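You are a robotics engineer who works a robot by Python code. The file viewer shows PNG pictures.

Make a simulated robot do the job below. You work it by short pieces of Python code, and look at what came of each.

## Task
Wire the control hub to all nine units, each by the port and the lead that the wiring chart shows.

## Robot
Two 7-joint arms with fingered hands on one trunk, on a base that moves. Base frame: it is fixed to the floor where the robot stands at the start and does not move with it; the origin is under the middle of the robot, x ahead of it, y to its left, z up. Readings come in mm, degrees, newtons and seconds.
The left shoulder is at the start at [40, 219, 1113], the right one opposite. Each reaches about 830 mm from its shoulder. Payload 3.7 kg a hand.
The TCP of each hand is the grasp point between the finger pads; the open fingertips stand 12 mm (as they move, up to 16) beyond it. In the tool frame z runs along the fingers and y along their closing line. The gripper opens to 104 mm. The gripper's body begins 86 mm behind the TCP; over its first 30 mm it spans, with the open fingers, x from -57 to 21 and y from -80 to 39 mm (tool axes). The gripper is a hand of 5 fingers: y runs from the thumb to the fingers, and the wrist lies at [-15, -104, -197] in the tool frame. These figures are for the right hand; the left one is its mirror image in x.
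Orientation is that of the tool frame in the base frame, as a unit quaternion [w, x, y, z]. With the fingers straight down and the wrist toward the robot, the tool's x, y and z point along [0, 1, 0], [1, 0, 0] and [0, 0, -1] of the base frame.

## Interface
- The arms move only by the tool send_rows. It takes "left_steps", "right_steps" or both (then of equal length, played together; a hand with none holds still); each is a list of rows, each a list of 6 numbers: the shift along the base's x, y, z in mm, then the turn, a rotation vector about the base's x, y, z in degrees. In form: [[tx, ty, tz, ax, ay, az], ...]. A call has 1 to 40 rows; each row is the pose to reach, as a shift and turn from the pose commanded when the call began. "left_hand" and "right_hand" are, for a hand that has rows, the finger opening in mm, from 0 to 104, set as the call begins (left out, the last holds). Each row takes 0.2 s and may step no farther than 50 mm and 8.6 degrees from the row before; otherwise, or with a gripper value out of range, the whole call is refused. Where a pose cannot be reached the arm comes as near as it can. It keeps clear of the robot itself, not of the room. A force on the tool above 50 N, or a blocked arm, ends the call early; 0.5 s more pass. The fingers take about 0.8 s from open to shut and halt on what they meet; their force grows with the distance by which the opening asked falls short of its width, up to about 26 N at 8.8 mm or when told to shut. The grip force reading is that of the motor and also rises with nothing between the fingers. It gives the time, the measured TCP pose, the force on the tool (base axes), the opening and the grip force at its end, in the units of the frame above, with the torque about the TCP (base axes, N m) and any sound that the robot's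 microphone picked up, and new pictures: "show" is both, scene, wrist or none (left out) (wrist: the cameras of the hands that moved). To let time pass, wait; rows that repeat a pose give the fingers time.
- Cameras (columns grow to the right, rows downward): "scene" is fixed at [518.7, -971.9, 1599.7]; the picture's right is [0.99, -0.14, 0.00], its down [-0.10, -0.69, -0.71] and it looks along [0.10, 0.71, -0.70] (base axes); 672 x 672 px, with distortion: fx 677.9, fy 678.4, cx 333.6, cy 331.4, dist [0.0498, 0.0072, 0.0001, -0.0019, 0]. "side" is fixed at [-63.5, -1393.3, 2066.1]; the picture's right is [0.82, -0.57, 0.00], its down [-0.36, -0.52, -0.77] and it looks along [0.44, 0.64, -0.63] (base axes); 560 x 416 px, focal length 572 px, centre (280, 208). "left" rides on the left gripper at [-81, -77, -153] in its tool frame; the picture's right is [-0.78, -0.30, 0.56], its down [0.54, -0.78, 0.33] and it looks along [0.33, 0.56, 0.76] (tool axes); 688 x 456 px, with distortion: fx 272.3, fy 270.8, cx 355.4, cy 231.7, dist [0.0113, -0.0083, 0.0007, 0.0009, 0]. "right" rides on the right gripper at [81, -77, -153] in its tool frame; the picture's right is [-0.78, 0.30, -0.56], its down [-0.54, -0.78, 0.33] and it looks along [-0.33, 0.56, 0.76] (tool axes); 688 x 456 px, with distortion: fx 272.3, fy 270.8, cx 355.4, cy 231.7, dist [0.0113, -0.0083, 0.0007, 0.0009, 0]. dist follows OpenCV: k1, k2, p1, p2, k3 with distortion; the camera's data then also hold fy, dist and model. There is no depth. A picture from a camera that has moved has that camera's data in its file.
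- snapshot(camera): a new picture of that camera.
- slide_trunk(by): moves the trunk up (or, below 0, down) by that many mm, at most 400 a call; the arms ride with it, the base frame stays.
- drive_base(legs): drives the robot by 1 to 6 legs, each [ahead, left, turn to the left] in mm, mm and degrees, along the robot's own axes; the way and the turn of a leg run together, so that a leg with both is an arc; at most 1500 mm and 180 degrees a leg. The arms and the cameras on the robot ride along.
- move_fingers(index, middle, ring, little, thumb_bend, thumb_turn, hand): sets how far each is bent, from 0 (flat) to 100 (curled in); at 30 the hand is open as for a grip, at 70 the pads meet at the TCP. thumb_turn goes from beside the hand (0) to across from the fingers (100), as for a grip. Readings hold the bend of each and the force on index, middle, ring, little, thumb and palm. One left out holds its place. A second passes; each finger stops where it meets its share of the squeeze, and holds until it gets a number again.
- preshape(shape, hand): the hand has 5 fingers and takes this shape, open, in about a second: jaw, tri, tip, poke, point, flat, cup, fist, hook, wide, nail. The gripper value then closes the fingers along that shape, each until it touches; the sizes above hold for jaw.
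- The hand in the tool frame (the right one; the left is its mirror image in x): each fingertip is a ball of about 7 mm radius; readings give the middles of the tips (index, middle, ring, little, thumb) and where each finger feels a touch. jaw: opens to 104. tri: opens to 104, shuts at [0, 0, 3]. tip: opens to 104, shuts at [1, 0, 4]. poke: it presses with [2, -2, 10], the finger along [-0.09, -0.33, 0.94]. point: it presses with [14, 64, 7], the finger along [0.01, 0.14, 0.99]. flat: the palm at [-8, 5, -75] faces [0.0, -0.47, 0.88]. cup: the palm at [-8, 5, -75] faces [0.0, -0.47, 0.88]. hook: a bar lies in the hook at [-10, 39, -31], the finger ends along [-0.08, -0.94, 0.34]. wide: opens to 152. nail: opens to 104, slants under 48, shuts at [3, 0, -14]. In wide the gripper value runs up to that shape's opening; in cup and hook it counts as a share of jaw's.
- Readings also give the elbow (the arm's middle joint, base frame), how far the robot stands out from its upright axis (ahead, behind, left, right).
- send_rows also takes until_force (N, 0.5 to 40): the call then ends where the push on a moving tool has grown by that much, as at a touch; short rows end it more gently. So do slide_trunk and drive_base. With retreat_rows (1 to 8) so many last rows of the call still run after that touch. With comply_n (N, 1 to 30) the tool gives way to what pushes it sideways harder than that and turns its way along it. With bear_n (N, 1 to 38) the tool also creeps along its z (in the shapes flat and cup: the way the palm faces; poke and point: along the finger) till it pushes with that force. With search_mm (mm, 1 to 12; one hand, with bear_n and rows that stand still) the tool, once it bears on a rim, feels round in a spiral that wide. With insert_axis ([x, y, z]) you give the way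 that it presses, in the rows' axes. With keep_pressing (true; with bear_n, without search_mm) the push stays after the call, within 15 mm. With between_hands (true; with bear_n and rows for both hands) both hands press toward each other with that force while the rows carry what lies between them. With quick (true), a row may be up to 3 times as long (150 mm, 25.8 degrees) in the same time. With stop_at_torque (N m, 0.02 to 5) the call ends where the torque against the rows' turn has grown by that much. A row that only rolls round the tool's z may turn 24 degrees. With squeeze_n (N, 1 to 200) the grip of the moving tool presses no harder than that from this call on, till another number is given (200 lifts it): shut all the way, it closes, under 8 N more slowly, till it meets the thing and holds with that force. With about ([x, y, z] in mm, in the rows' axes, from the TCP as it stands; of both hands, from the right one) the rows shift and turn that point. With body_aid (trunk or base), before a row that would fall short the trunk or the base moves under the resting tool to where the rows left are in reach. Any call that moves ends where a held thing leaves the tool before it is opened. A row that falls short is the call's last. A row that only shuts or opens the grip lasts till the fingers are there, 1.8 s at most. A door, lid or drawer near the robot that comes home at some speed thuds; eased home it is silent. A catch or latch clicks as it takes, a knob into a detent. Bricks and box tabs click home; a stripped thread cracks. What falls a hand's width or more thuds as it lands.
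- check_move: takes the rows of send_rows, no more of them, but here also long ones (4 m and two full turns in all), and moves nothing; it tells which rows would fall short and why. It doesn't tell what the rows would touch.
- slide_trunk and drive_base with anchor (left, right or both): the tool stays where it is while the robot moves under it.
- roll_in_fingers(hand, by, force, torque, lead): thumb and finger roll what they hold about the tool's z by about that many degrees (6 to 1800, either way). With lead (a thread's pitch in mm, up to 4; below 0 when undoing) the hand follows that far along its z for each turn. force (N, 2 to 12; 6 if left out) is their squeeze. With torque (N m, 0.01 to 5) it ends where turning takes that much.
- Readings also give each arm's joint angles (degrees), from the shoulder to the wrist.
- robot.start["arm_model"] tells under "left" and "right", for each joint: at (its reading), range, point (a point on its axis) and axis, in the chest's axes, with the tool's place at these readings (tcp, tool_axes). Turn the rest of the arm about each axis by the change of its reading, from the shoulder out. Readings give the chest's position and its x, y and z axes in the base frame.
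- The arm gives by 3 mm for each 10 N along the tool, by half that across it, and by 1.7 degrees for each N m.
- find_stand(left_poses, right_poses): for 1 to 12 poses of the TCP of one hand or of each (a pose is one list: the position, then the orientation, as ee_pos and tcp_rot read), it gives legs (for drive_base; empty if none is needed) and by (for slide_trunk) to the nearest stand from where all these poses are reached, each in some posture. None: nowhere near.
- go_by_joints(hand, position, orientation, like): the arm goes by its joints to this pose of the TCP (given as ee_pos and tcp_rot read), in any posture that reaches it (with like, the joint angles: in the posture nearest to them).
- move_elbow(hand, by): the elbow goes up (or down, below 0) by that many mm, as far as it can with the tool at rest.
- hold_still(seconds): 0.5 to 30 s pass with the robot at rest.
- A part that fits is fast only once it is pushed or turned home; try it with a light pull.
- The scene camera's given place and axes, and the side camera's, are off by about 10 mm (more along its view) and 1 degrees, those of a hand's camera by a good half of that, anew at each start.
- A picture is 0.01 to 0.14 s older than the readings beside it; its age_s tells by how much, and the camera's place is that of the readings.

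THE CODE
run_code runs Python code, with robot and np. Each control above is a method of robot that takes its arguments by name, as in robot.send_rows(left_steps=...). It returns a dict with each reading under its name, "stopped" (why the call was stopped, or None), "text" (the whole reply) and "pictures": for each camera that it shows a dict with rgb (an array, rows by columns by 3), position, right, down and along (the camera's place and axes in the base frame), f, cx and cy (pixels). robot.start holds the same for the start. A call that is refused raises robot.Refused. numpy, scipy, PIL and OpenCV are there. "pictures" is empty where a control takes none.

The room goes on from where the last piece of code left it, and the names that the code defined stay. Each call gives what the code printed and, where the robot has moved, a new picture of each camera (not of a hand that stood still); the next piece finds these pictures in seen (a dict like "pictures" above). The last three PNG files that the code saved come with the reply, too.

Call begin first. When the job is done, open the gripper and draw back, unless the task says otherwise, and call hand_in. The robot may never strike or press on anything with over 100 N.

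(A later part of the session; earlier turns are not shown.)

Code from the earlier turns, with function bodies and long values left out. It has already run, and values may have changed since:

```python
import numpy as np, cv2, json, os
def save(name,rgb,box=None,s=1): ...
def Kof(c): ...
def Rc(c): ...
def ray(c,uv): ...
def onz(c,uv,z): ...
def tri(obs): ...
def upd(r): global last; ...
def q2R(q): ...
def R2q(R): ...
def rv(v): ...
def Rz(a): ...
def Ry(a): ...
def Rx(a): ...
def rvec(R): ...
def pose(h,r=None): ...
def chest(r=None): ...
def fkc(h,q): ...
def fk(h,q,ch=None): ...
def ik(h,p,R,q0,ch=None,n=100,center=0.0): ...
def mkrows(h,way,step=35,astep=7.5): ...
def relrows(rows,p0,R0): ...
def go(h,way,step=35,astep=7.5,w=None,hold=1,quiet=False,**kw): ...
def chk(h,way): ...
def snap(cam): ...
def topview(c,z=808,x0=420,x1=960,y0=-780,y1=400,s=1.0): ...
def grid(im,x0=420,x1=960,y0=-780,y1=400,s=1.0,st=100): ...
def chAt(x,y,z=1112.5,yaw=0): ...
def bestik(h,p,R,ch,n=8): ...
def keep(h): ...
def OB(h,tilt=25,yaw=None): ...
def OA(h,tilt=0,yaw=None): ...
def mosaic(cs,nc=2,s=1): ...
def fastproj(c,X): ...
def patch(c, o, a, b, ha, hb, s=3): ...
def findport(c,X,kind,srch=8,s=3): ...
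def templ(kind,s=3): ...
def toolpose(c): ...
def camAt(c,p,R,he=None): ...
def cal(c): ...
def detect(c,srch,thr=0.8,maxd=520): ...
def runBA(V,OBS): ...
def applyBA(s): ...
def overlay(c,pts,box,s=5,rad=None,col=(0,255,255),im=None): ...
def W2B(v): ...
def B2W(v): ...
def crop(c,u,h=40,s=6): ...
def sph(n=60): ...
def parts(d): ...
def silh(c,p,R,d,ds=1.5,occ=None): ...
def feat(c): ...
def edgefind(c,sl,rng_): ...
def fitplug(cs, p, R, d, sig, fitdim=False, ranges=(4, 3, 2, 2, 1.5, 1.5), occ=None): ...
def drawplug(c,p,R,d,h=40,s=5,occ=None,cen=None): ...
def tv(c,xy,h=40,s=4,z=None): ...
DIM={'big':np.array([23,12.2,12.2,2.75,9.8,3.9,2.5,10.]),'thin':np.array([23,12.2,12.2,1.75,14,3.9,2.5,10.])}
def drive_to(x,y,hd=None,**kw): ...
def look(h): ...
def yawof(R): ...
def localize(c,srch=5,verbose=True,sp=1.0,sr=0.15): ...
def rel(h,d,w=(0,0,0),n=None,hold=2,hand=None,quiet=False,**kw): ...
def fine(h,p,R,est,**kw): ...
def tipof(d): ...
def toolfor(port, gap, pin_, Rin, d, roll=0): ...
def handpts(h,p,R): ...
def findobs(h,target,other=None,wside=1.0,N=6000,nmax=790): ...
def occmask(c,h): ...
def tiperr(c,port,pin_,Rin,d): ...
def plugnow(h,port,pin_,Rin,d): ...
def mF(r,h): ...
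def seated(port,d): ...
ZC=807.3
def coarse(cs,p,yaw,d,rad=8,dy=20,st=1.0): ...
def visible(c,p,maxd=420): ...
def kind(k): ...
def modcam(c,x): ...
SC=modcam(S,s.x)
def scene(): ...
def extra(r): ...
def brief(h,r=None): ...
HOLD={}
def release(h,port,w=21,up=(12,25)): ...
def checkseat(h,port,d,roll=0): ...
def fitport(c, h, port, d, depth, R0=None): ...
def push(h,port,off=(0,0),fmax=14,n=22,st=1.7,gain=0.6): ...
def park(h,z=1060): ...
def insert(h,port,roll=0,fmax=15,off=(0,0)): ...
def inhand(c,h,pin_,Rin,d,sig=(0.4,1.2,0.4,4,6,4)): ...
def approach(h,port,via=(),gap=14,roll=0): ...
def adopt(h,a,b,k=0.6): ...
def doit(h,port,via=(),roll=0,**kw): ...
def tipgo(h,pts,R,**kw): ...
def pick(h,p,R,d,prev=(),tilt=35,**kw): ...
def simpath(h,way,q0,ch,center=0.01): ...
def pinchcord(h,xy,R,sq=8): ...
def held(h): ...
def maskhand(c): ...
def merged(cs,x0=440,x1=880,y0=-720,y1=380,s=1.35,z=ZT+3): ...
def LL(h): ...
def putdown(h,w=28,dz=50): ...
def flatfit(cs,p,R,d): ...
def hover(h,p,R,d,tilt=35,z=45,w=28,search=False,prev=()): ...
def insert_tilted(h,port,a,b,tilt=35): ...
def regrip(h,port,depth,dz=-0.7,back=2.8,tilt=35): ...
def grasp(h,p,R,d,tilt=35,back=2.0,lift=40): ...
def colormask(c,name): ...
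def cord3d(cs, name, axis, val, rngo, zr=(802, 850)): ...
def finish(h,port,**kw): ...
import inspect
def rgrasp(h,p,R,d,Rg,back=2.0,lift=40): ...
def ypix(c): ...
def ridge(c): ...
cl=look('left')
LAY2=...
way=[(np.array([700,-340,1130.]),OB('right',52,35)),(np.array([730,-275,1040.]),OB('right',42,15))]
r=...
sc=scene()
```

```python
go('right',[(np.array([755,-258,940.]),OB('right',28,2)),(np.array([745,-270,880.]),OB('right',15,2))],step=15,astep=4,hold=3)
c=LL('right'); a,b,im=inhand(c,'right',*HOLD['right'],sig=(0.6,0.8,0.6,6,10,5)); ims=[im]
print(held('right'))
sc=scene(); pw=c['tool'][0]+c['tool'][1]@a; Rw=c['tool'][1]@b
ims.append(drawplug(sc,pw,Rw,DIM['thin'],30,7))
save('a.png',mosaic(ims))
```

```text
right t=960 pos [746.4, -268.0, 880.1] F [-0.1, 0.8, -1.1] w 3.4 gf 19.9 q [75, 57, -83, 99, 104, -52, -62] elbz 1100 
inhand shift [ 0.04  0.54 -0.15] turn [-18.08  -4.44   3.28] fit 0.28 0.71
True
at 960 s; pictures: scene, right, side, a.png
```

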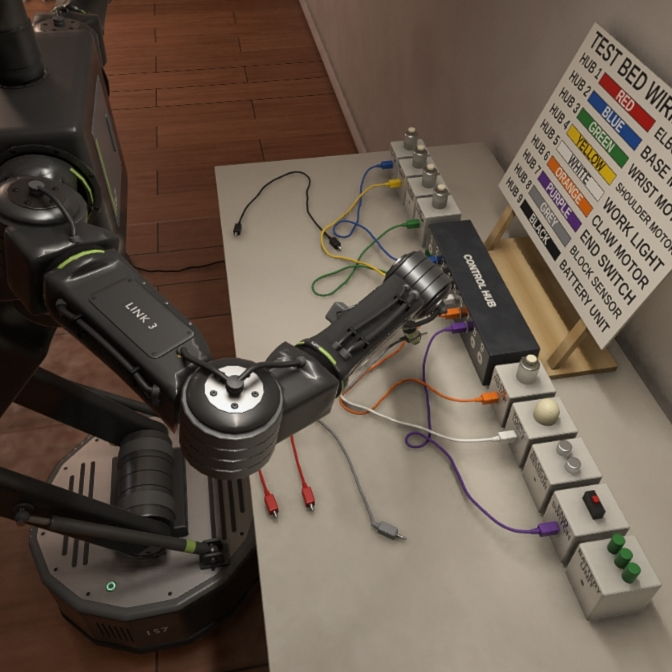

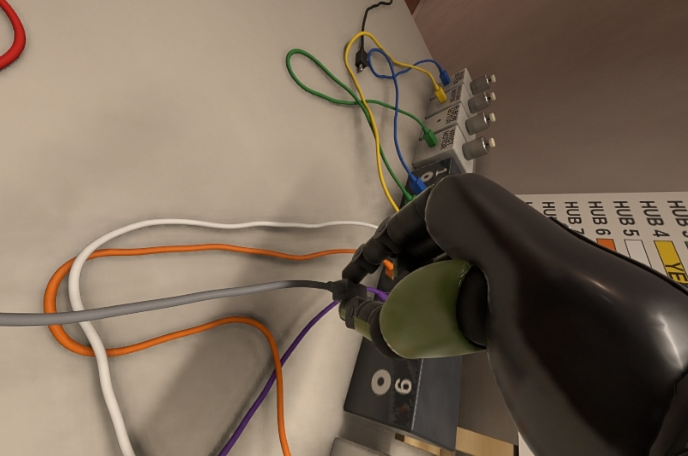

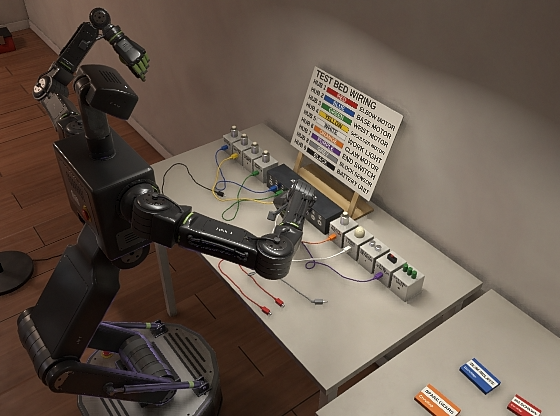

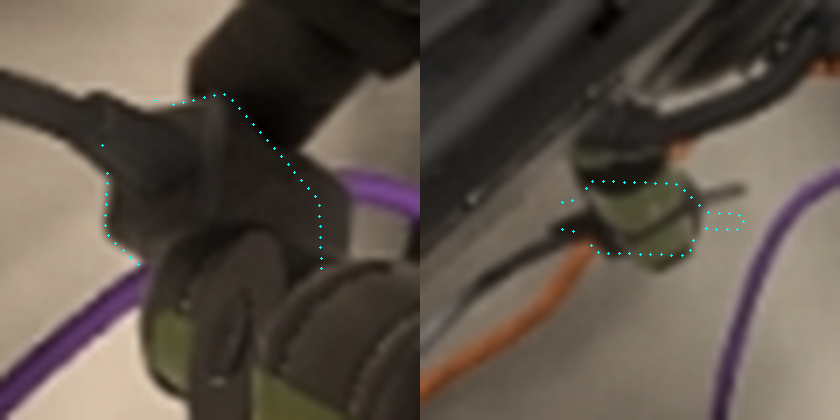

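```python
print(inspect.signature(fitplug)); 
pin_,Rin,d=HOLD['right']; Tp,TR=c['tool']
res=[]
for pit in (-35,-25,-15):
    for rol in (-25,-10,5):
        R0=TR@Rin@Ry(pit)@Rx(rol); p0=Tp+TR@pin_
        o=fitplug([c],p0,R0,d,[1.5,1.5,1.5,8,8,6]); 
        res.append((o[4],o[3],o[0],o[1])); print(pit,rol,np.round(TR.T@(o[0]-Tp),1),np.round(rvec(Rin.T@TR.T@o[1]),1),round(o[3],2),round(o[4],2))
res.sort(key=lambda t:-t[0]+t[1]*0.5); pw,Rw=res[0][2:]
save('a.png',mosaic([drawplug(c,pw,Rw,d,30,7),drawplug(sc,pw,Rw,d,30,7)]))
```

```text
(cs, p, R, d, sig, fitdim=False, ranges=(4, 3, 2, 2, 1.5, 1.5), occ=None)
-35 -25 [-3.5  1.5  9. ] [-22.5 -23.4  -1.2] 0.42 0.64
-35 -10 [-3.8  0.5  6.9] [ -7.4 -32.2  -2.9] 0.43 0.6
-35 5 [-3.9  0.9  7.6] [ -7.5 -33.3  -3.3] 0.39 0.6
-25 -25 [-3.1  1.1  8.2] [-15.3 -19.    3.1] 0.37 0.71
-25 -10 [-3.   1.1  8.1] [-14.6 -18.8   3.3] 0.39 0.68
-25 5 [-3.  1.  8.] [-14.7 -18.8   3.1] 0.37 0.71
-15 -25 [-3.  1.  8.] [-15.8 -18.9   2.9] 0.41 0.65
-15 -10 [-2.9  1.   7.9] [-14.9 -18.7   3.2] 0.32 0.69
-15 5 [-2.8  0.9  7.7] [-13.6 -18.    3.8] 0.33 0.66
at 960 s; pictures: a.png
```

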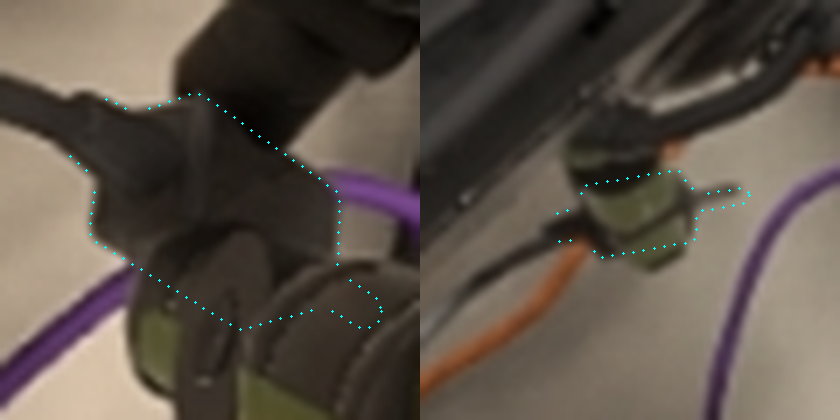

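```python
go('right',[(np.array([725,-210,880.]),OB('right',15,15)),(np.array([700,-150,860.]),OB('right',15,35)),(np.array([698,-152,825.]),OB('right',15,35))],step=15,astep=4,hold=3); print(held('right'))
p0=putdown('right',w=28,dz=50); print(p0)
c1=LL('right'); sc=scene()
p,R=coarse([c1],np.array([p0[0],p0[1],ZC]),35,d,rad=10,dy=24); p,R,m,fr=flatfit([c1],p,R,d); print(p,yawof(R),m,fr)
save('a.png',mosaic([drawplug(c1,p,R,d,42,5)]))
```

```text
right t=964 pos [697.9, -154.3, 823.0] F [-0.8, 0.5, -1.0] w 3.3 gf 19.7 q [71, 39, -86, 92, 110, -60, -86] elbz 1064 
True
   >> stopped in row 9 (right hand): the force on the tool changed by as much as was asked; the commanded pose now lies on the row's line, as far along as the tool got
right t=969 pos [699.0, -153.4, 865.0] F [-0.1, -0.7, 0.1] w 29.2 gf 0.1 q [74, 40, -83, 94, 111, -64, -83] elbz 1078 
[ 698.6 -153.   815.5]
[ 711.46 -138.74  807.3 ] 52.76491387440971 0.2553217868002405 0.8208955223880597
at 969 s; pictures: scene, right, side, a.png
```

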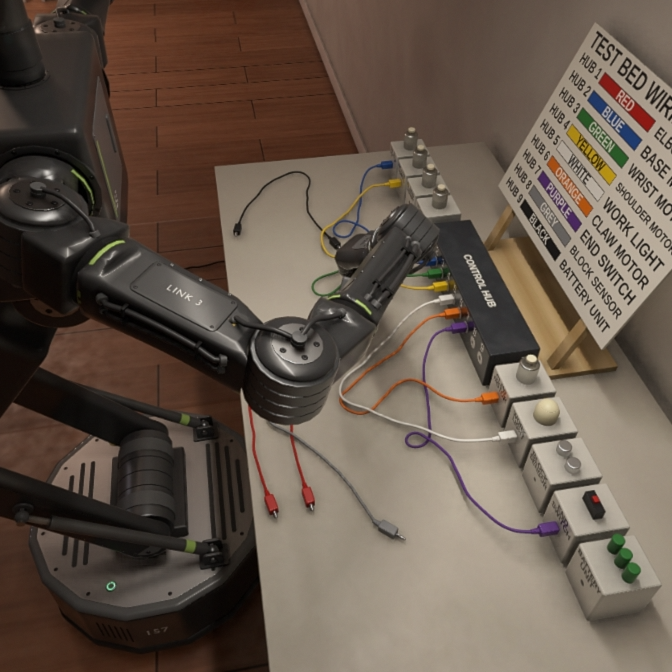

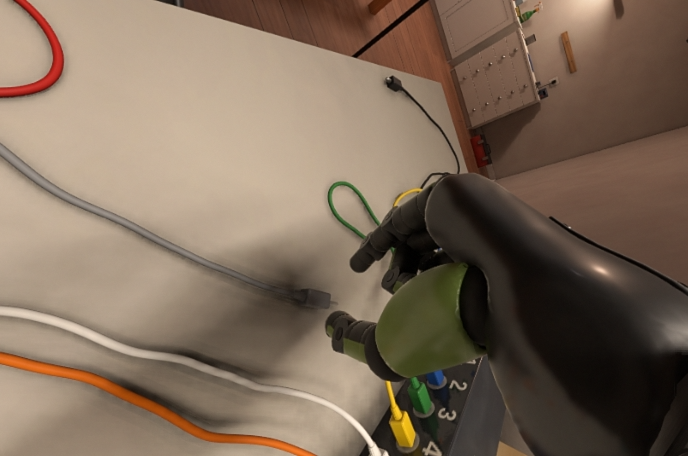

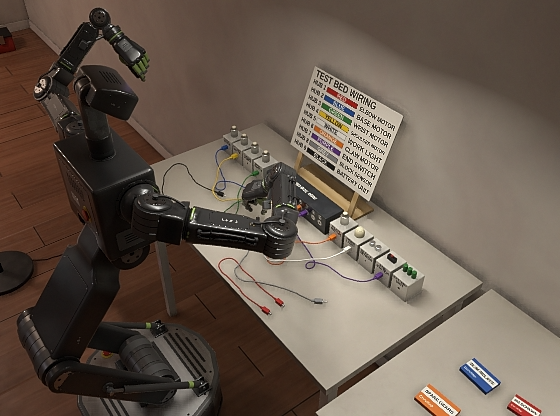

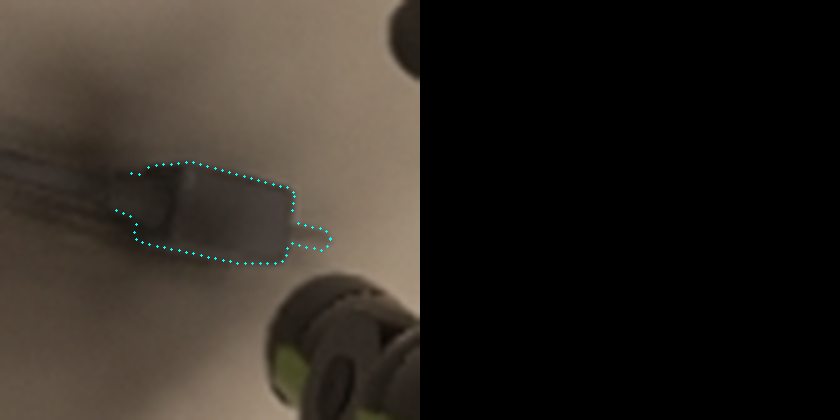

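```python
ims=pick('right',p,R,d,[c1],w=26); print(held('right'))
if held('right'):
    go('right',[(np.array([745,-200,880.]),OB('right',35,25)),(np.array([770,-255,885.]),OB('right',35,4))],step=15,astep=4,hold=3)
    a,b,im=inhand(LL('right'),'right',*HOLD['right']); ims.append(im)
save('a.png',mosaic(ims))
```

```text
right t=970 pos [707.7, -142.6, 852.4] F [0.8, 0.6, 0.0] w 26.9 gf 0.2 q [65, 42, -77, 92, 116, -61, -117] elbz 1045 
hover fit [ 710.93 -139.38  807.3 ] 52.6 0.31 0.78
   >> stopped in row 7 (right hand): the force on the tool changed by as much as was asked; the commanded pose now lies on the row's line, as far along as the tool got
at grasp, off by [-1.19  0.81 -1.12]
prior in hand [-2.19 -0.7   6.07] w 11.5 [8.5, 0.0, 0.0, 0.1, 7.6, 0.0]
right t=978 pos [707.0, -142.2, 853.5] F [1.0, -0.1, -0.3] w 11.5 gf 9.0 q [64, 42, -75, 93, 115, -62, -116] elbz 1042 
inhand shift [-0.3  -0.06 -0.25] turn [ -6.66 -10.85  -8.88] fit 0.27 0.89
True
right t=982 pos [770.4, -256.0, 882.9] F [0.1, 0.0, 0.1] w 11.0 gf 9.0 q [68, 60, -80, 107, 88, -36, -63] elbz 1084 
inhand shift [-2.03  0.25 -0.6 ] turn [-6.71 -3.34  1.1 ] fit 0.29 0.84
at 982 s; pictures: scene, right, side, a.png
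```

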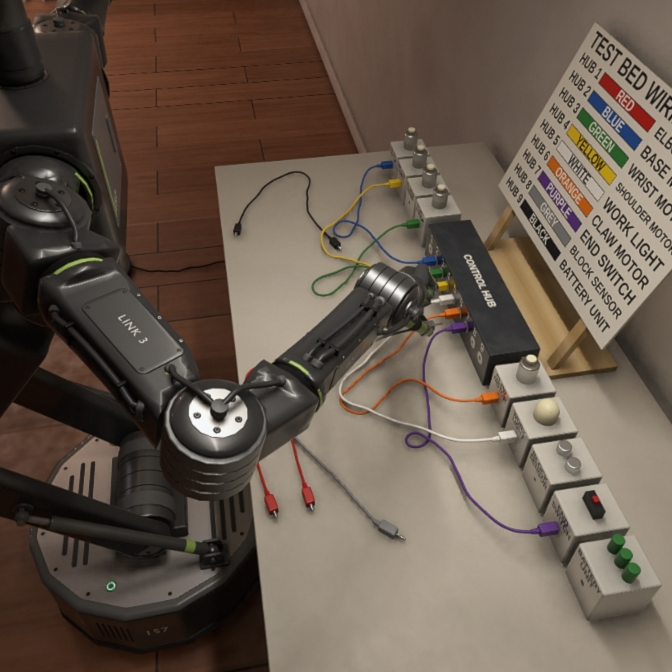

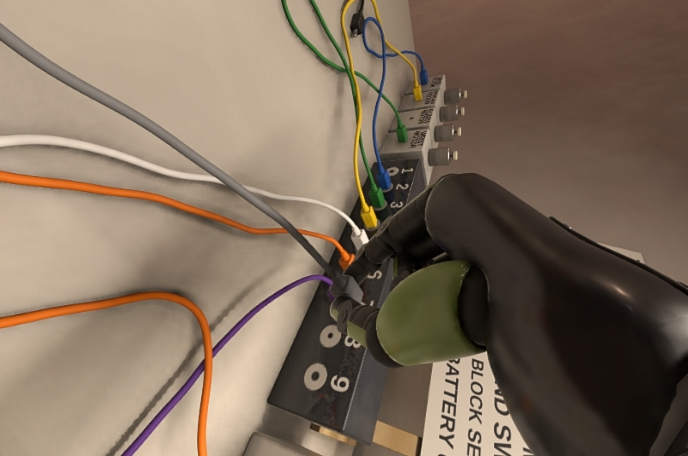

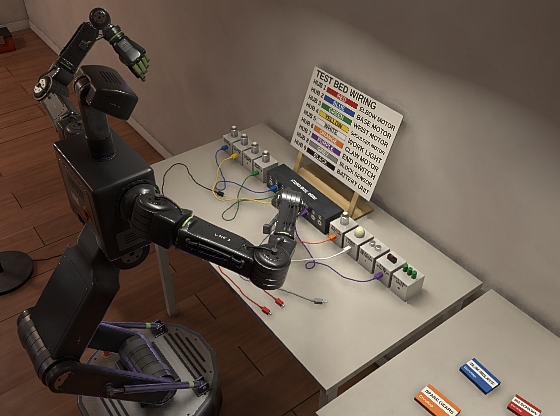

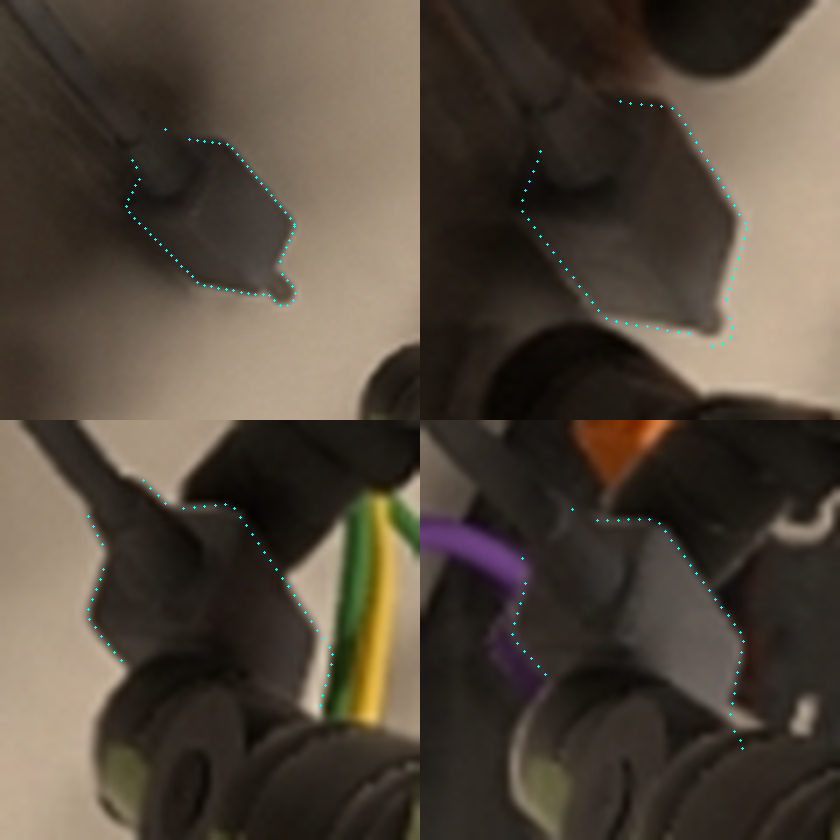

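```python
go('right',[(np.array([735,-240,880.]),OB('right',20,6))],step=15,astep=4,hold=2)
a,b,im=inhand(LL('right'),'right',*HOLD['right'],sig=(1,1,1,5,6,5)); ims=[im]
r=rel('right',[0,0,0],n=1,hold=4,hand=0,squeeze_n=20); print(r['right_finger forces'],r['right_fingertips'], r['text'][:400])
a,b,im=inhand(LL('right'),'right',*HOLD['right'],sig=(1,1,1,5,6,5)); ims.append(im)
save('a.png',mosaic(ims))
```

```text
right t=983 pos [734.4, -241.2, 880.1] F [0.3, 0.1, -0.1] w 11.0 gf 8.6 q [71, 56, -79, 104, 98, -50, -61] elbz 1085 
inhand shift [-1.99  0.29 -0.86] turn [-4.59 -2.89 -0.03] fit 0.17 0.91
right t=984 pos [734.7, -241.2, 880.2] F [0.4, -0.1, -0.4] w 11.0 gf 8.9 q [71, 56, -79, 104, 98, -50, -61] elbz 1085 
[7.4, 0.0, 0.0, 0.0, 7.4, 0.1] [[1.0, 10.8, 4.2], [-8.5, -3.0, -57.8], [-24.4, -3.6, -64.7], [-36.1, -5.5, -70.6], [-0.7, -12.1, 3.2]] time: 984.2
left_ee_pos: [575.5, 390.9, 1152.9]
left_tcp_rot: [-0.014, 0.982, 0.082, 0.171]
left_force: [0.3, -0.2, 0.6]
left_mean force: [-0.01, -0.37, 0.15]
left_torque: [-0.03, 0.0, 0.02]
left_width: 17.9
left_grip_force: 0.0
left_shape: tip
left_bend: [63.0, 93.0, 95.0, 96.0, 63.0, 100.0]
left_finger forces: [0.0, 0.0, 0.1, 0.0, 0.0, 0.0]
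left_fingertips: [[-0.4, 14.9, 4.4], [9.1, -4.5, -47.7]
inhand shift [-1.83  0.35 -0.95] turn [-4.84 -3.08 -0.14] fit 0.15 0.91
at 984 s; pictures: scene, right, side, a.png
```

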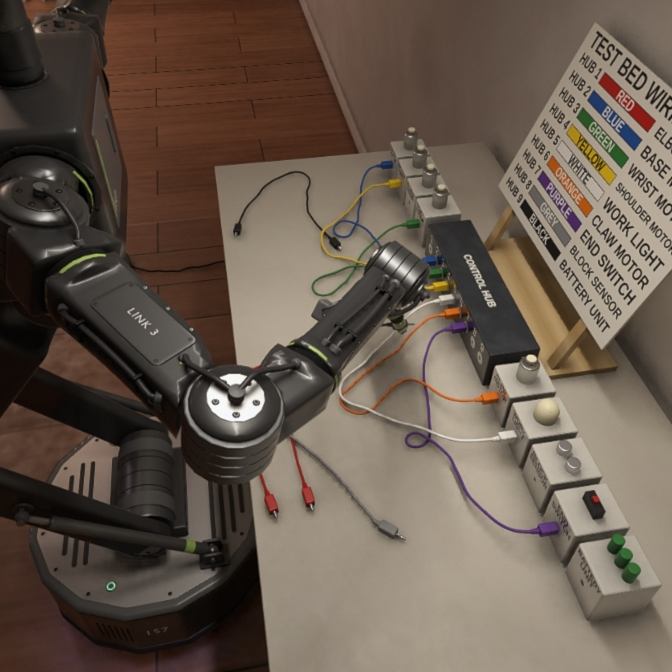

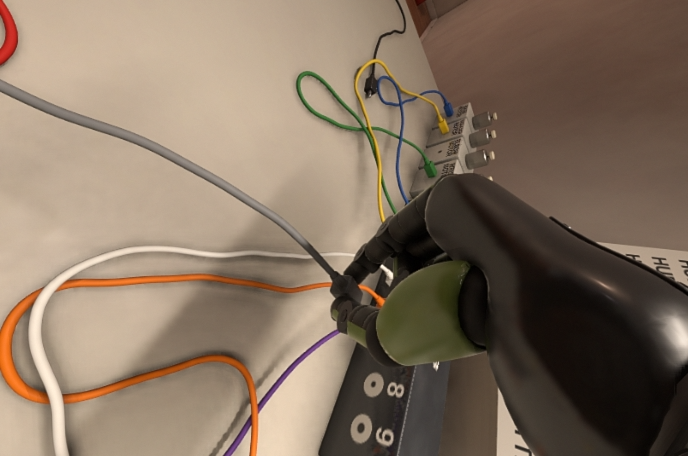

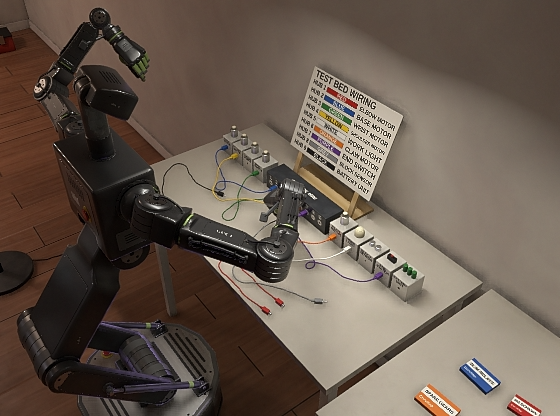

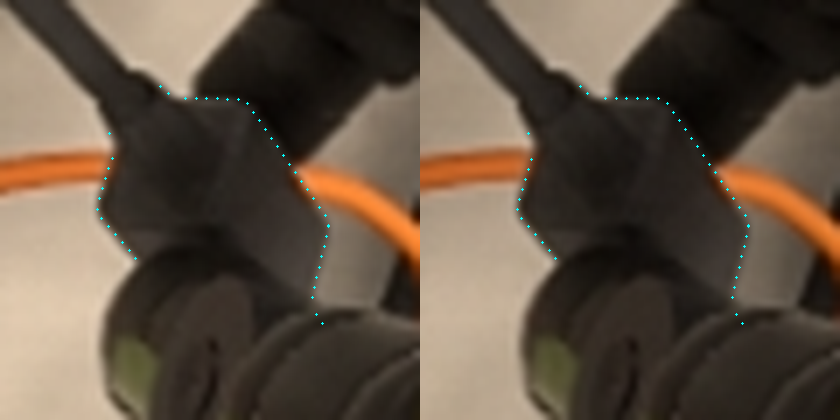

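```python
go('right',[(np.array([725,-150,860.]),OB('right',32,42)),(np.array([725,-148,825.]),OB('right',32,42))],step=15,astep=4,hold=3); print(held('right'))
p0=putdown('right',w=28,dz=45); print(p0)
c1=LL('right')
p,R=coarse([c1],np.array([p0[0]+4,p0[1]+4,ZC]),45,d,rad=10,dy=16); p,R,m,fr=flatfit([c1],p,R,d); print(p,yawof(R),m,fr)
ims=[drawplug(c1,p,R,d,42,5)]
if fr>0.7:
    ims+=pick('right',p,R,d,[c1],w=26); print(held('right'))
save('a.png',mosaic(ims))
```

```text
right t=988 pos [724.9, -145.7, 828.1] F [-0.4, -0.7, -0.8] w 11.1 gf 9.0 q [63, 42, -78, 92, 110, -54, -107] elbz 1037 
True
   >> stopped in row 8 (right hand): the force on the tool changed by as much as was asked; the commanded pose now lies on the row's line, as far along as the tool got
right t=993 pos [726.4, -146.4, 857.4] F [0.6, -0.9, -0.4] w 31.2 gf 0.1 q [65, 42, -76, 94, 110, -57, -103] elbz 1048 
[ 725.5 -146.8  812.6]
[ 729.02 -143.77  807.3 ] 43.63011655303608 0.22324580817485085 0.8382352941176471
right t=994 pos [724.8, -147.7, 851.9] F [0.2, 0.0, -0.3] w 23.9 gf 0.1 q [63, 43, -75, 94, 111, -57, -108] elbz 1043 
hover fit [ 729.22 -143.63  807.3 ] 43.6 0.25 0.81
   >> stopped in row 7 (right hand): the force on the tool changed by as much as was asked; the commanded pose now lies on the row's line, as far along as the tool got
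at grasp, off by [ 0.78 -0.24 -0.83]
prior in hand [-0.39 -0.7   5.13] w 10.2 [8.8, 0.0, 0.0, 0.1, 7.9, 0.1]
right t=1002 pos [727.2, -144.0, 853.1] F [0.6, 0.6, 0.6] w 9.5 gf 9.0 q [63, 42, -74, 93, 111, -57, -108] elbz 1040 
inhand shift [-0.44 -0.1  -1.02] turn [-3.98 -3.25 -1.34] fit 0.15 0.91
True
at 1002 s; pictures: scene, right, side, a.png
```

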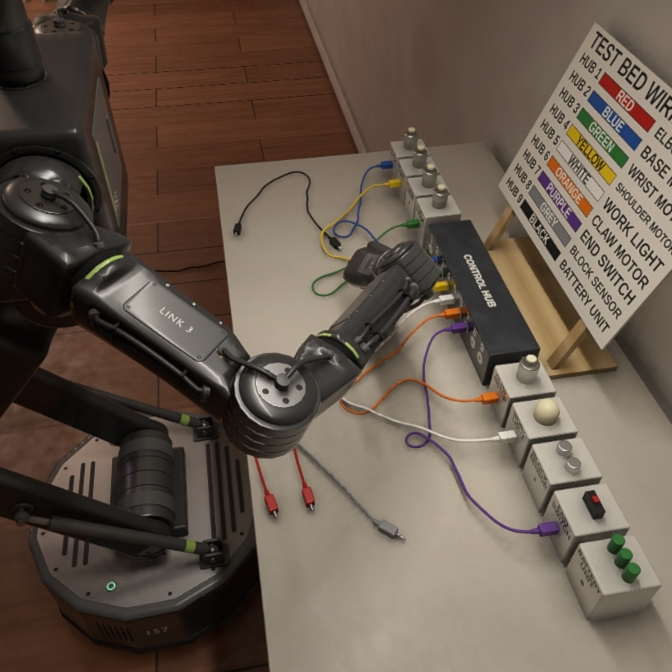

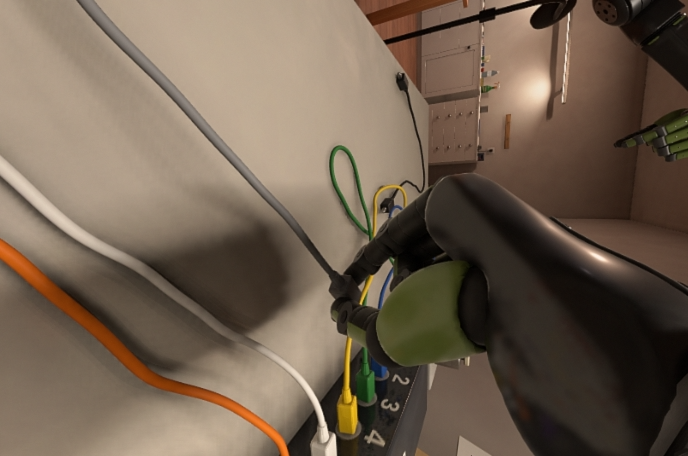

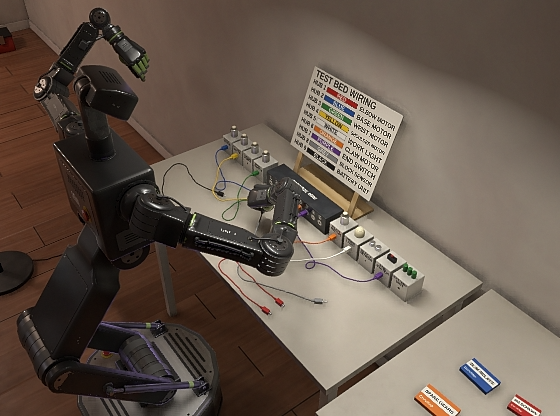

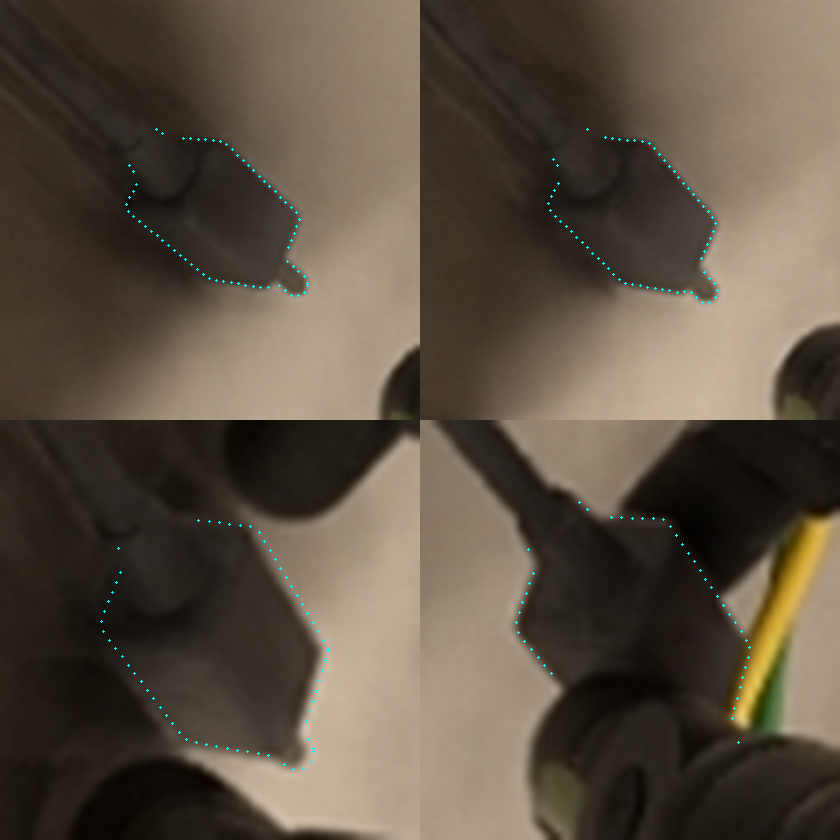

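```python
r=rel('right',[0,0,0],n=1,hold=5,hand=0,squeeze_n=18); print(r['text'])
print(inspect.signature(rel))
```

```text
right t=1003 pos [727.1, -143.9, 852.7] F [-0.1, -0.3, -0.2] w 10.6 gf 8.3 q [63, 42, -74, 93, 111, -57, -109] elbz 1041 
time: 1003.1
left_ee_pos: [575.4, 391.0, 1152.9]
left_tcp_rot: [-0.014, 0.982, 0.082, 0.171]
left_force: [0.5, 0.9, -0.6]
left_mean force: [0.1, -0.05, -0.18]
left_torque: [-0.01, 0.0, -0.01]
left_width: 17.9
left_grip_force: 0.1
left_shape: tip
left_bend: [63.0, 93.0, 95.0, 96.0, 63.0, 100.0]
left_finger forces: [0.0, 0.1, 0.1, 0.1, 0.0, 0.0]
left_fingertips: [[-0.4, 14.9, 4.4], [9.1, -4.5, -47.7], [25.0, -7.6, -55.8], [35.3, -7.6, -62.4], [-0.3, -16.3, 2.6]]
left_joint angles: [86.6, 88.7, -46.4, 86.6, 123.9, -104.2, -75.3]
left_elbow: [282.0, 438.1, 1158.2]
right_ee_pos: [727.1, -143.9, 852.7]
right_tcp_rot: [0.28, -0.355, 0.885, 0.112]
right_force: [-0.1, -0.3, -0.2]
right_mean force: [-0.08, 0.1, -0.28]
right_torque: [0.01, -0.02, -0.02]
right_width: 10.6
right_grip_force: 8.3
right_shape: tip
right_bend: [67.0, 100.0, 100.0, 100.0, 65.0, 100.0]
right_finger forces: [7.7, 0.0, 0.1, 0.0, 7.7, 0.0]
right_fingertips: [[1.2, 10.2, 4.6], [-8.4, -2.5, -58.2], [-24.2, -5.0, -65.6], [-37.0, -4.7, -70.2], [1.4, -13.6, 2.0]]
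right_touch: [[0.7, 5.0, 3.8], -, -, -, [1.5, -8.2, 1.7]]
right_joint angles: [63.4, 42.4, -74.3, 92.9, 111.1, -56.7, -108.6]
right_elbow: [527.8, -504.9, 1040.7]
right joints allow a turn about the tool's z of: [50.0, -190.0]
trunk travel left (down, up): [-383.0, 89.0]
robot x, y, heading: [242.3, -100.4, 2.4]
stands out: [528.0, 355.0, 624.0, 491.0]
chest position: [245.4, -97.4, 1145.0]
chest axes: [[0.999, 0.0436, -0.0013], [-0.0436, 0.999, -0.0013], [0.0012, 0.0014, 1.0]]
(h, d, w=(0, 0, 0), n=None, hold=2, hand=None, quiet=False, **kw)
at 1003 s; pictures: scene, side
```

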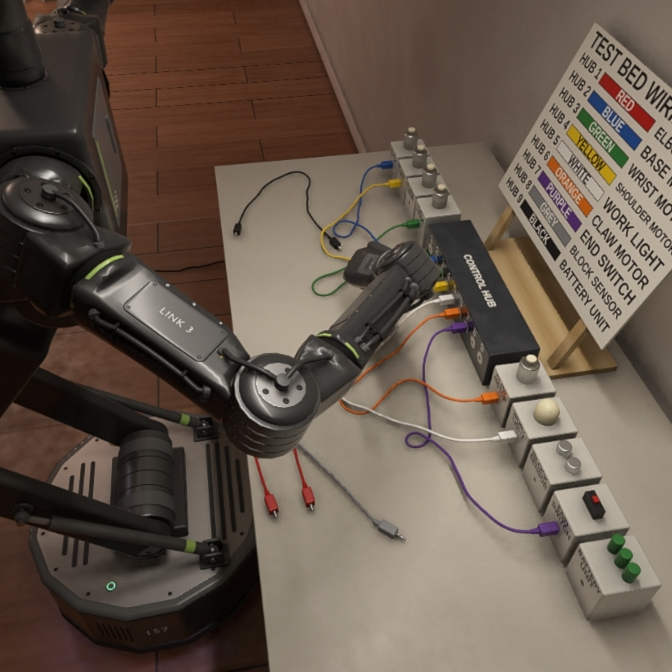

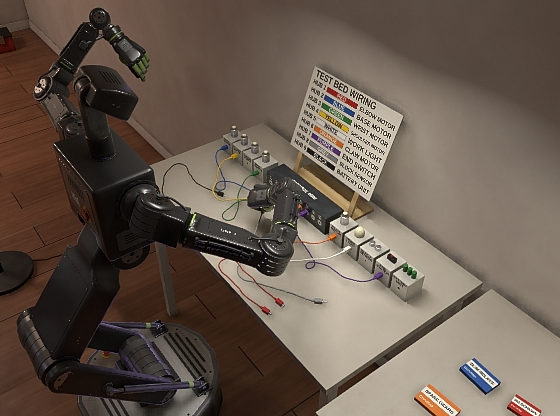

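```python
go('right',[(np.array([740,-200,878.]),OB('right',28,20)),(np.array([745,-250,878.]),OB('right',22,4))],step=12,astep=3,hold=3)
a,b,im=inhand(LL('right'),'right',*HOLD['right'],sig=(1,1,1,5,6,5)); ims=[im]
adopt('right',a,b)
a,b,im=approach('right','h8',via=[(np.array([775,-258,880.]),OB('right',32,3))]); ims.append(im)
c=LL('right'); print(fitport(c,'right','h8',d,4)[2:6])
save('a.png',mosaic(ims))
```

```text
right t=1007 pos [745.0, -252.4, 878.5] F [-0.9, 0.7, -0.6] w 10.3 gf 7.8 q [69, 58, -78, 104, 96, -48, -60] elbz 1085 
inhand shift [-1.57 -0.79 -0.23] turn [-2.38 -4.65 -2.86] fit 0.21 0.91
right t=1009 pos [810.7, -261.3, 840.7] F [-0.1, -0.5, 0.6] w 9.9 gf 8.0 q [65, 53, -78, 92, 96, -38, -75] elbz 1061 
inhand shift [-0.34  0.03 -0.06] turn [-3.9  -0.24  0.94] fit 0.15 0.98
(array([ 3.61, -1.78, -1.19]), array([ 3.91, -1.64, -1.36]), array([-4.24, -2.69, -1.69]), 0.56)
at 1009 s; pictures: scene, right, side, a.png
```

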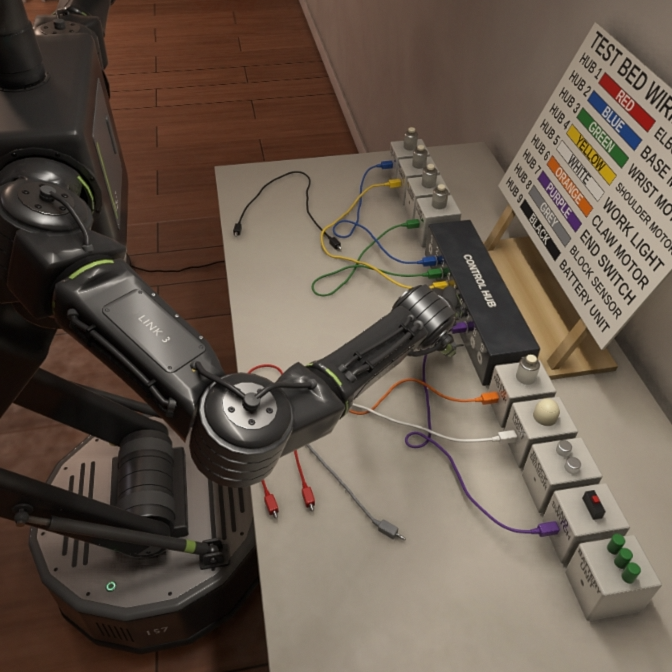

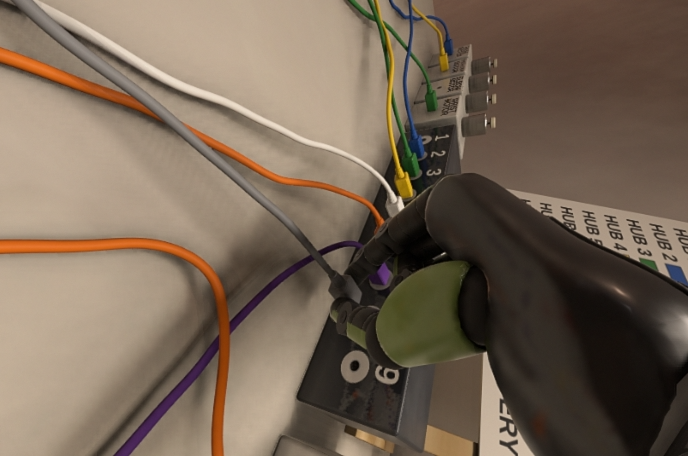

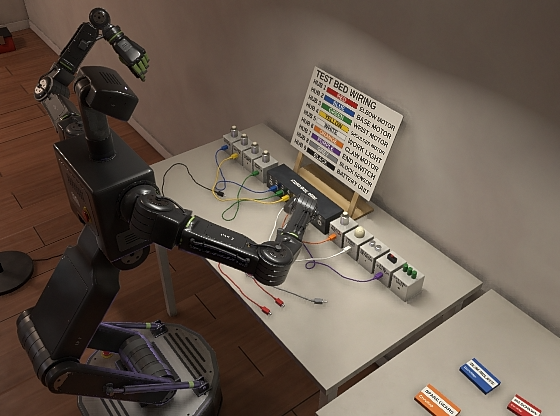

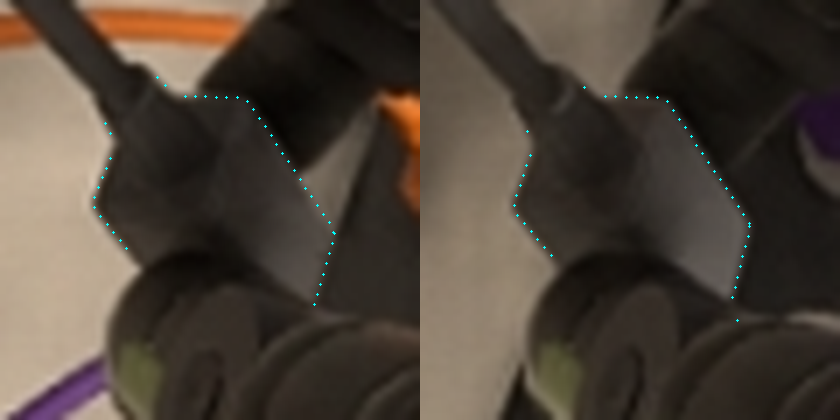

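```python
ims=finish('right','h8',w=17)
save('a.png',mosaic(ims))
```

```text
inhand shift [-0.32  0.03 -0.07] turn [-3.88 -0.18  0.89] fit 0.16 0.95
   >> heard: snap
[[ -0.3   0.8   2.6   3.9   6.    7.    8.1   8.8   9.2   9.7  13.8  14.5  14.8]
 [  0.6   0.1  -0.2  -0.5  -0.1  -0.3   0.1   0.1   0.    0.1  -0.6   0.4   0.4]
 [ -0.6   0.9  -0.7  -0.8  -0.2  -0.3   0.3  -0.1  -0.1  -0.2  -0.3   0.   -0.1]
 [ -0.7  -0.7  -2.2  -2.9  -2.7  -3.4  -5.1  -6.4  -8.3  -9.4  -8.2  -9.5 -11.5]
 [ -0.1  -0.2  -0.1   0.3  -0.5   0.   -0.5  -0.5  -0.3  -0.7  -0.6  -0.9  -1. ]
 [  0.2   0.5   0.3   0.4  -0.1   0.2   0.2   0.4   1.    0.5   0.6  -0.3   0.7]]
snap
opened [-0.84 -0.1   0.1 ] [0.7, 0.0, 0.0, 0.1, 0.1, 0.1]
right t=1028 pos [802.8, -258.0, 890.7] F [-0.2, -0.7, -0.1] w 15.7 gf 0.1 q [70, 55, -77, 98, 94, -42, -68] elbz 1083 
seat h8 [-1.09 -0.01  0.08] [-8.29 -0.96  0.13] 0.24 0.86
at 1028 s; pictures: scene, right, side, a.png
```

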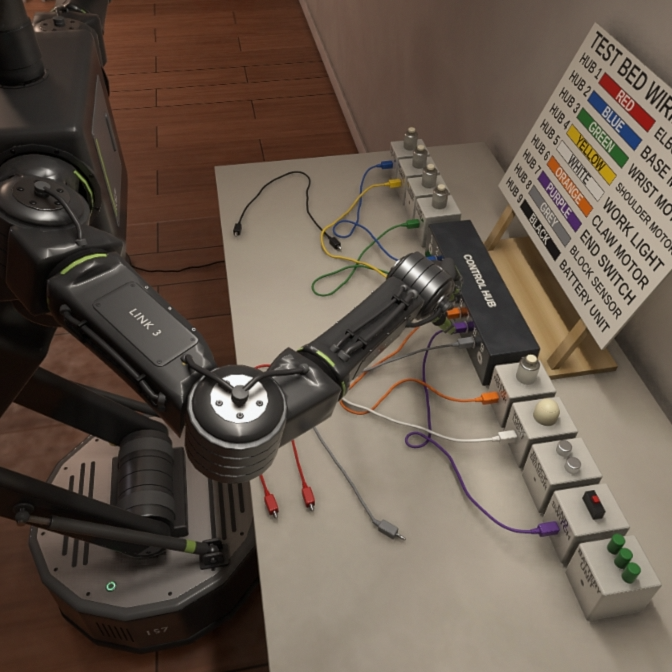

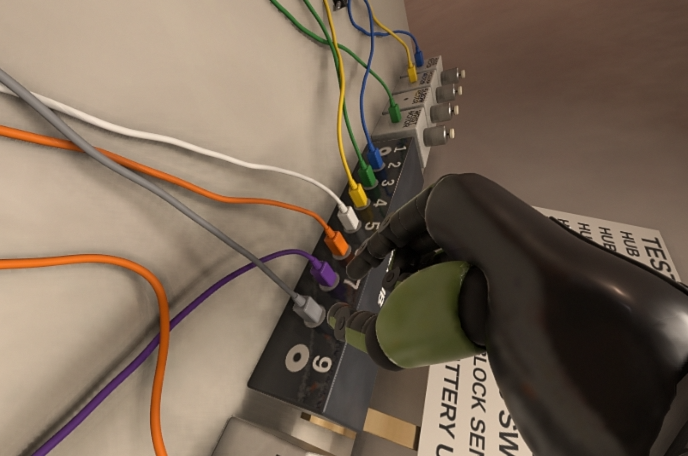

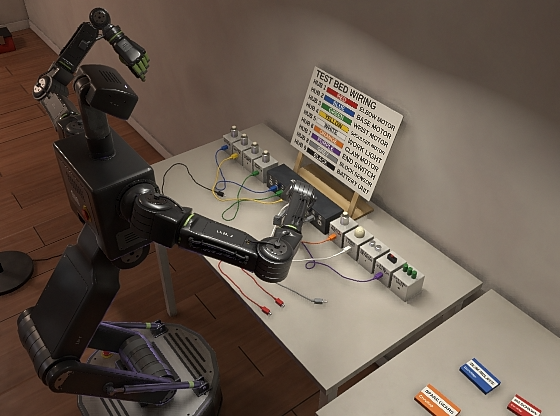

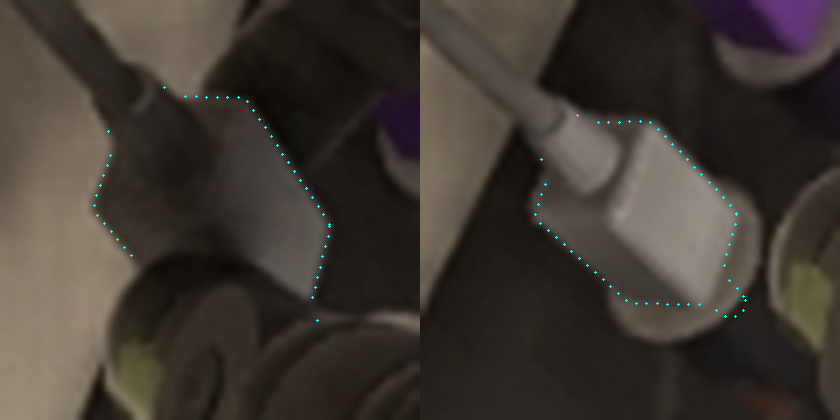

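```python
go('right',[(np.array([720,-280,960.]),OB('right',30,-10))],hold=0)
drive_to(200,-330,None)
sc=scene(); p=onz(SC,[388,529],ZC) if True else None
p=np.array(p).ravel(); print(p)
go('right',[(np.array([p[0],p[1],910.]),OB('right',35,-42))],hold=3,w=28); c1=LL('right')
p,R=coarse([c1,sc],np.array([p[0],p[1],ZC]),-42,d,rad=10,dy=20); p,R,m,fr=flatfit([c1],p,R,d); print(p,yawof(R),m,fr)
ims=[drawplug(c1,p,R,d,42,5)]
if fr>0.65:
    ims+=pick('right',p,R,d,[c1],w=26); print(held('right'))
save('a.png',mosaic(ims))
```

```text
right t=1030 pos [722.0, -283.0, 960.7] F [-0.4, 0.1, -0.4] w 15.7 gf 0.1 q [75, 70, -75, 123, 78, -48, -32] elbz 1120 
base [203.3, -322.0, 2.1] None chest [202.1, -324.3, 1147.9]
[ 661.97 -540.18  807.3 ]
right t=1034 pos [659.4, -540.7, 910.0] F [-0.5, 0.4, -0.4] w 24.7 gf 0.1 q [64, 66, -76, 135, 30, -67, 19] elbz 1085 
[ 662.05 -539.37  807.3 ] -42.22525279690452 0.2721441743400077 0.9142857142857143
right t=1035 pos [660.9, -535.5, 851.9] F [0.7, -0.7, -0.5] w 24.3 gf 0.2 q [55, 63, -79, 130, 18, -63, 24] elbz 1059 
hover fit [ 662.33 -539.44  807.31] -42.2 0.28 0.85
   >> stopped in row 6 (right hand): the force on the tool changed by as much as was asked; the commanded pose now lies on the row's line, as far along as the tool got
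at grasp, off by [-1.14  2.64  0.19]
prior in hand [-1.32 -0.7   7.1 ] w 7.9 [8.7, 0.0, 0.1, 0.1, 7.8, 0.0]
right t=1042 pos [658.4, -535.9, 853.0] F [-0.5, 0.4, 0.3] w 7.8 gf 9.1 q [56, 64, -80, 131, 18, -63, 24] elbz 1063 
inhand shift [-0.37  1.76  0.02] turn [-3.94 -1.1  -1.27] fit 0.19 0.93
True
at 1042 s; pictures: scene, right, left, side, a.png
```

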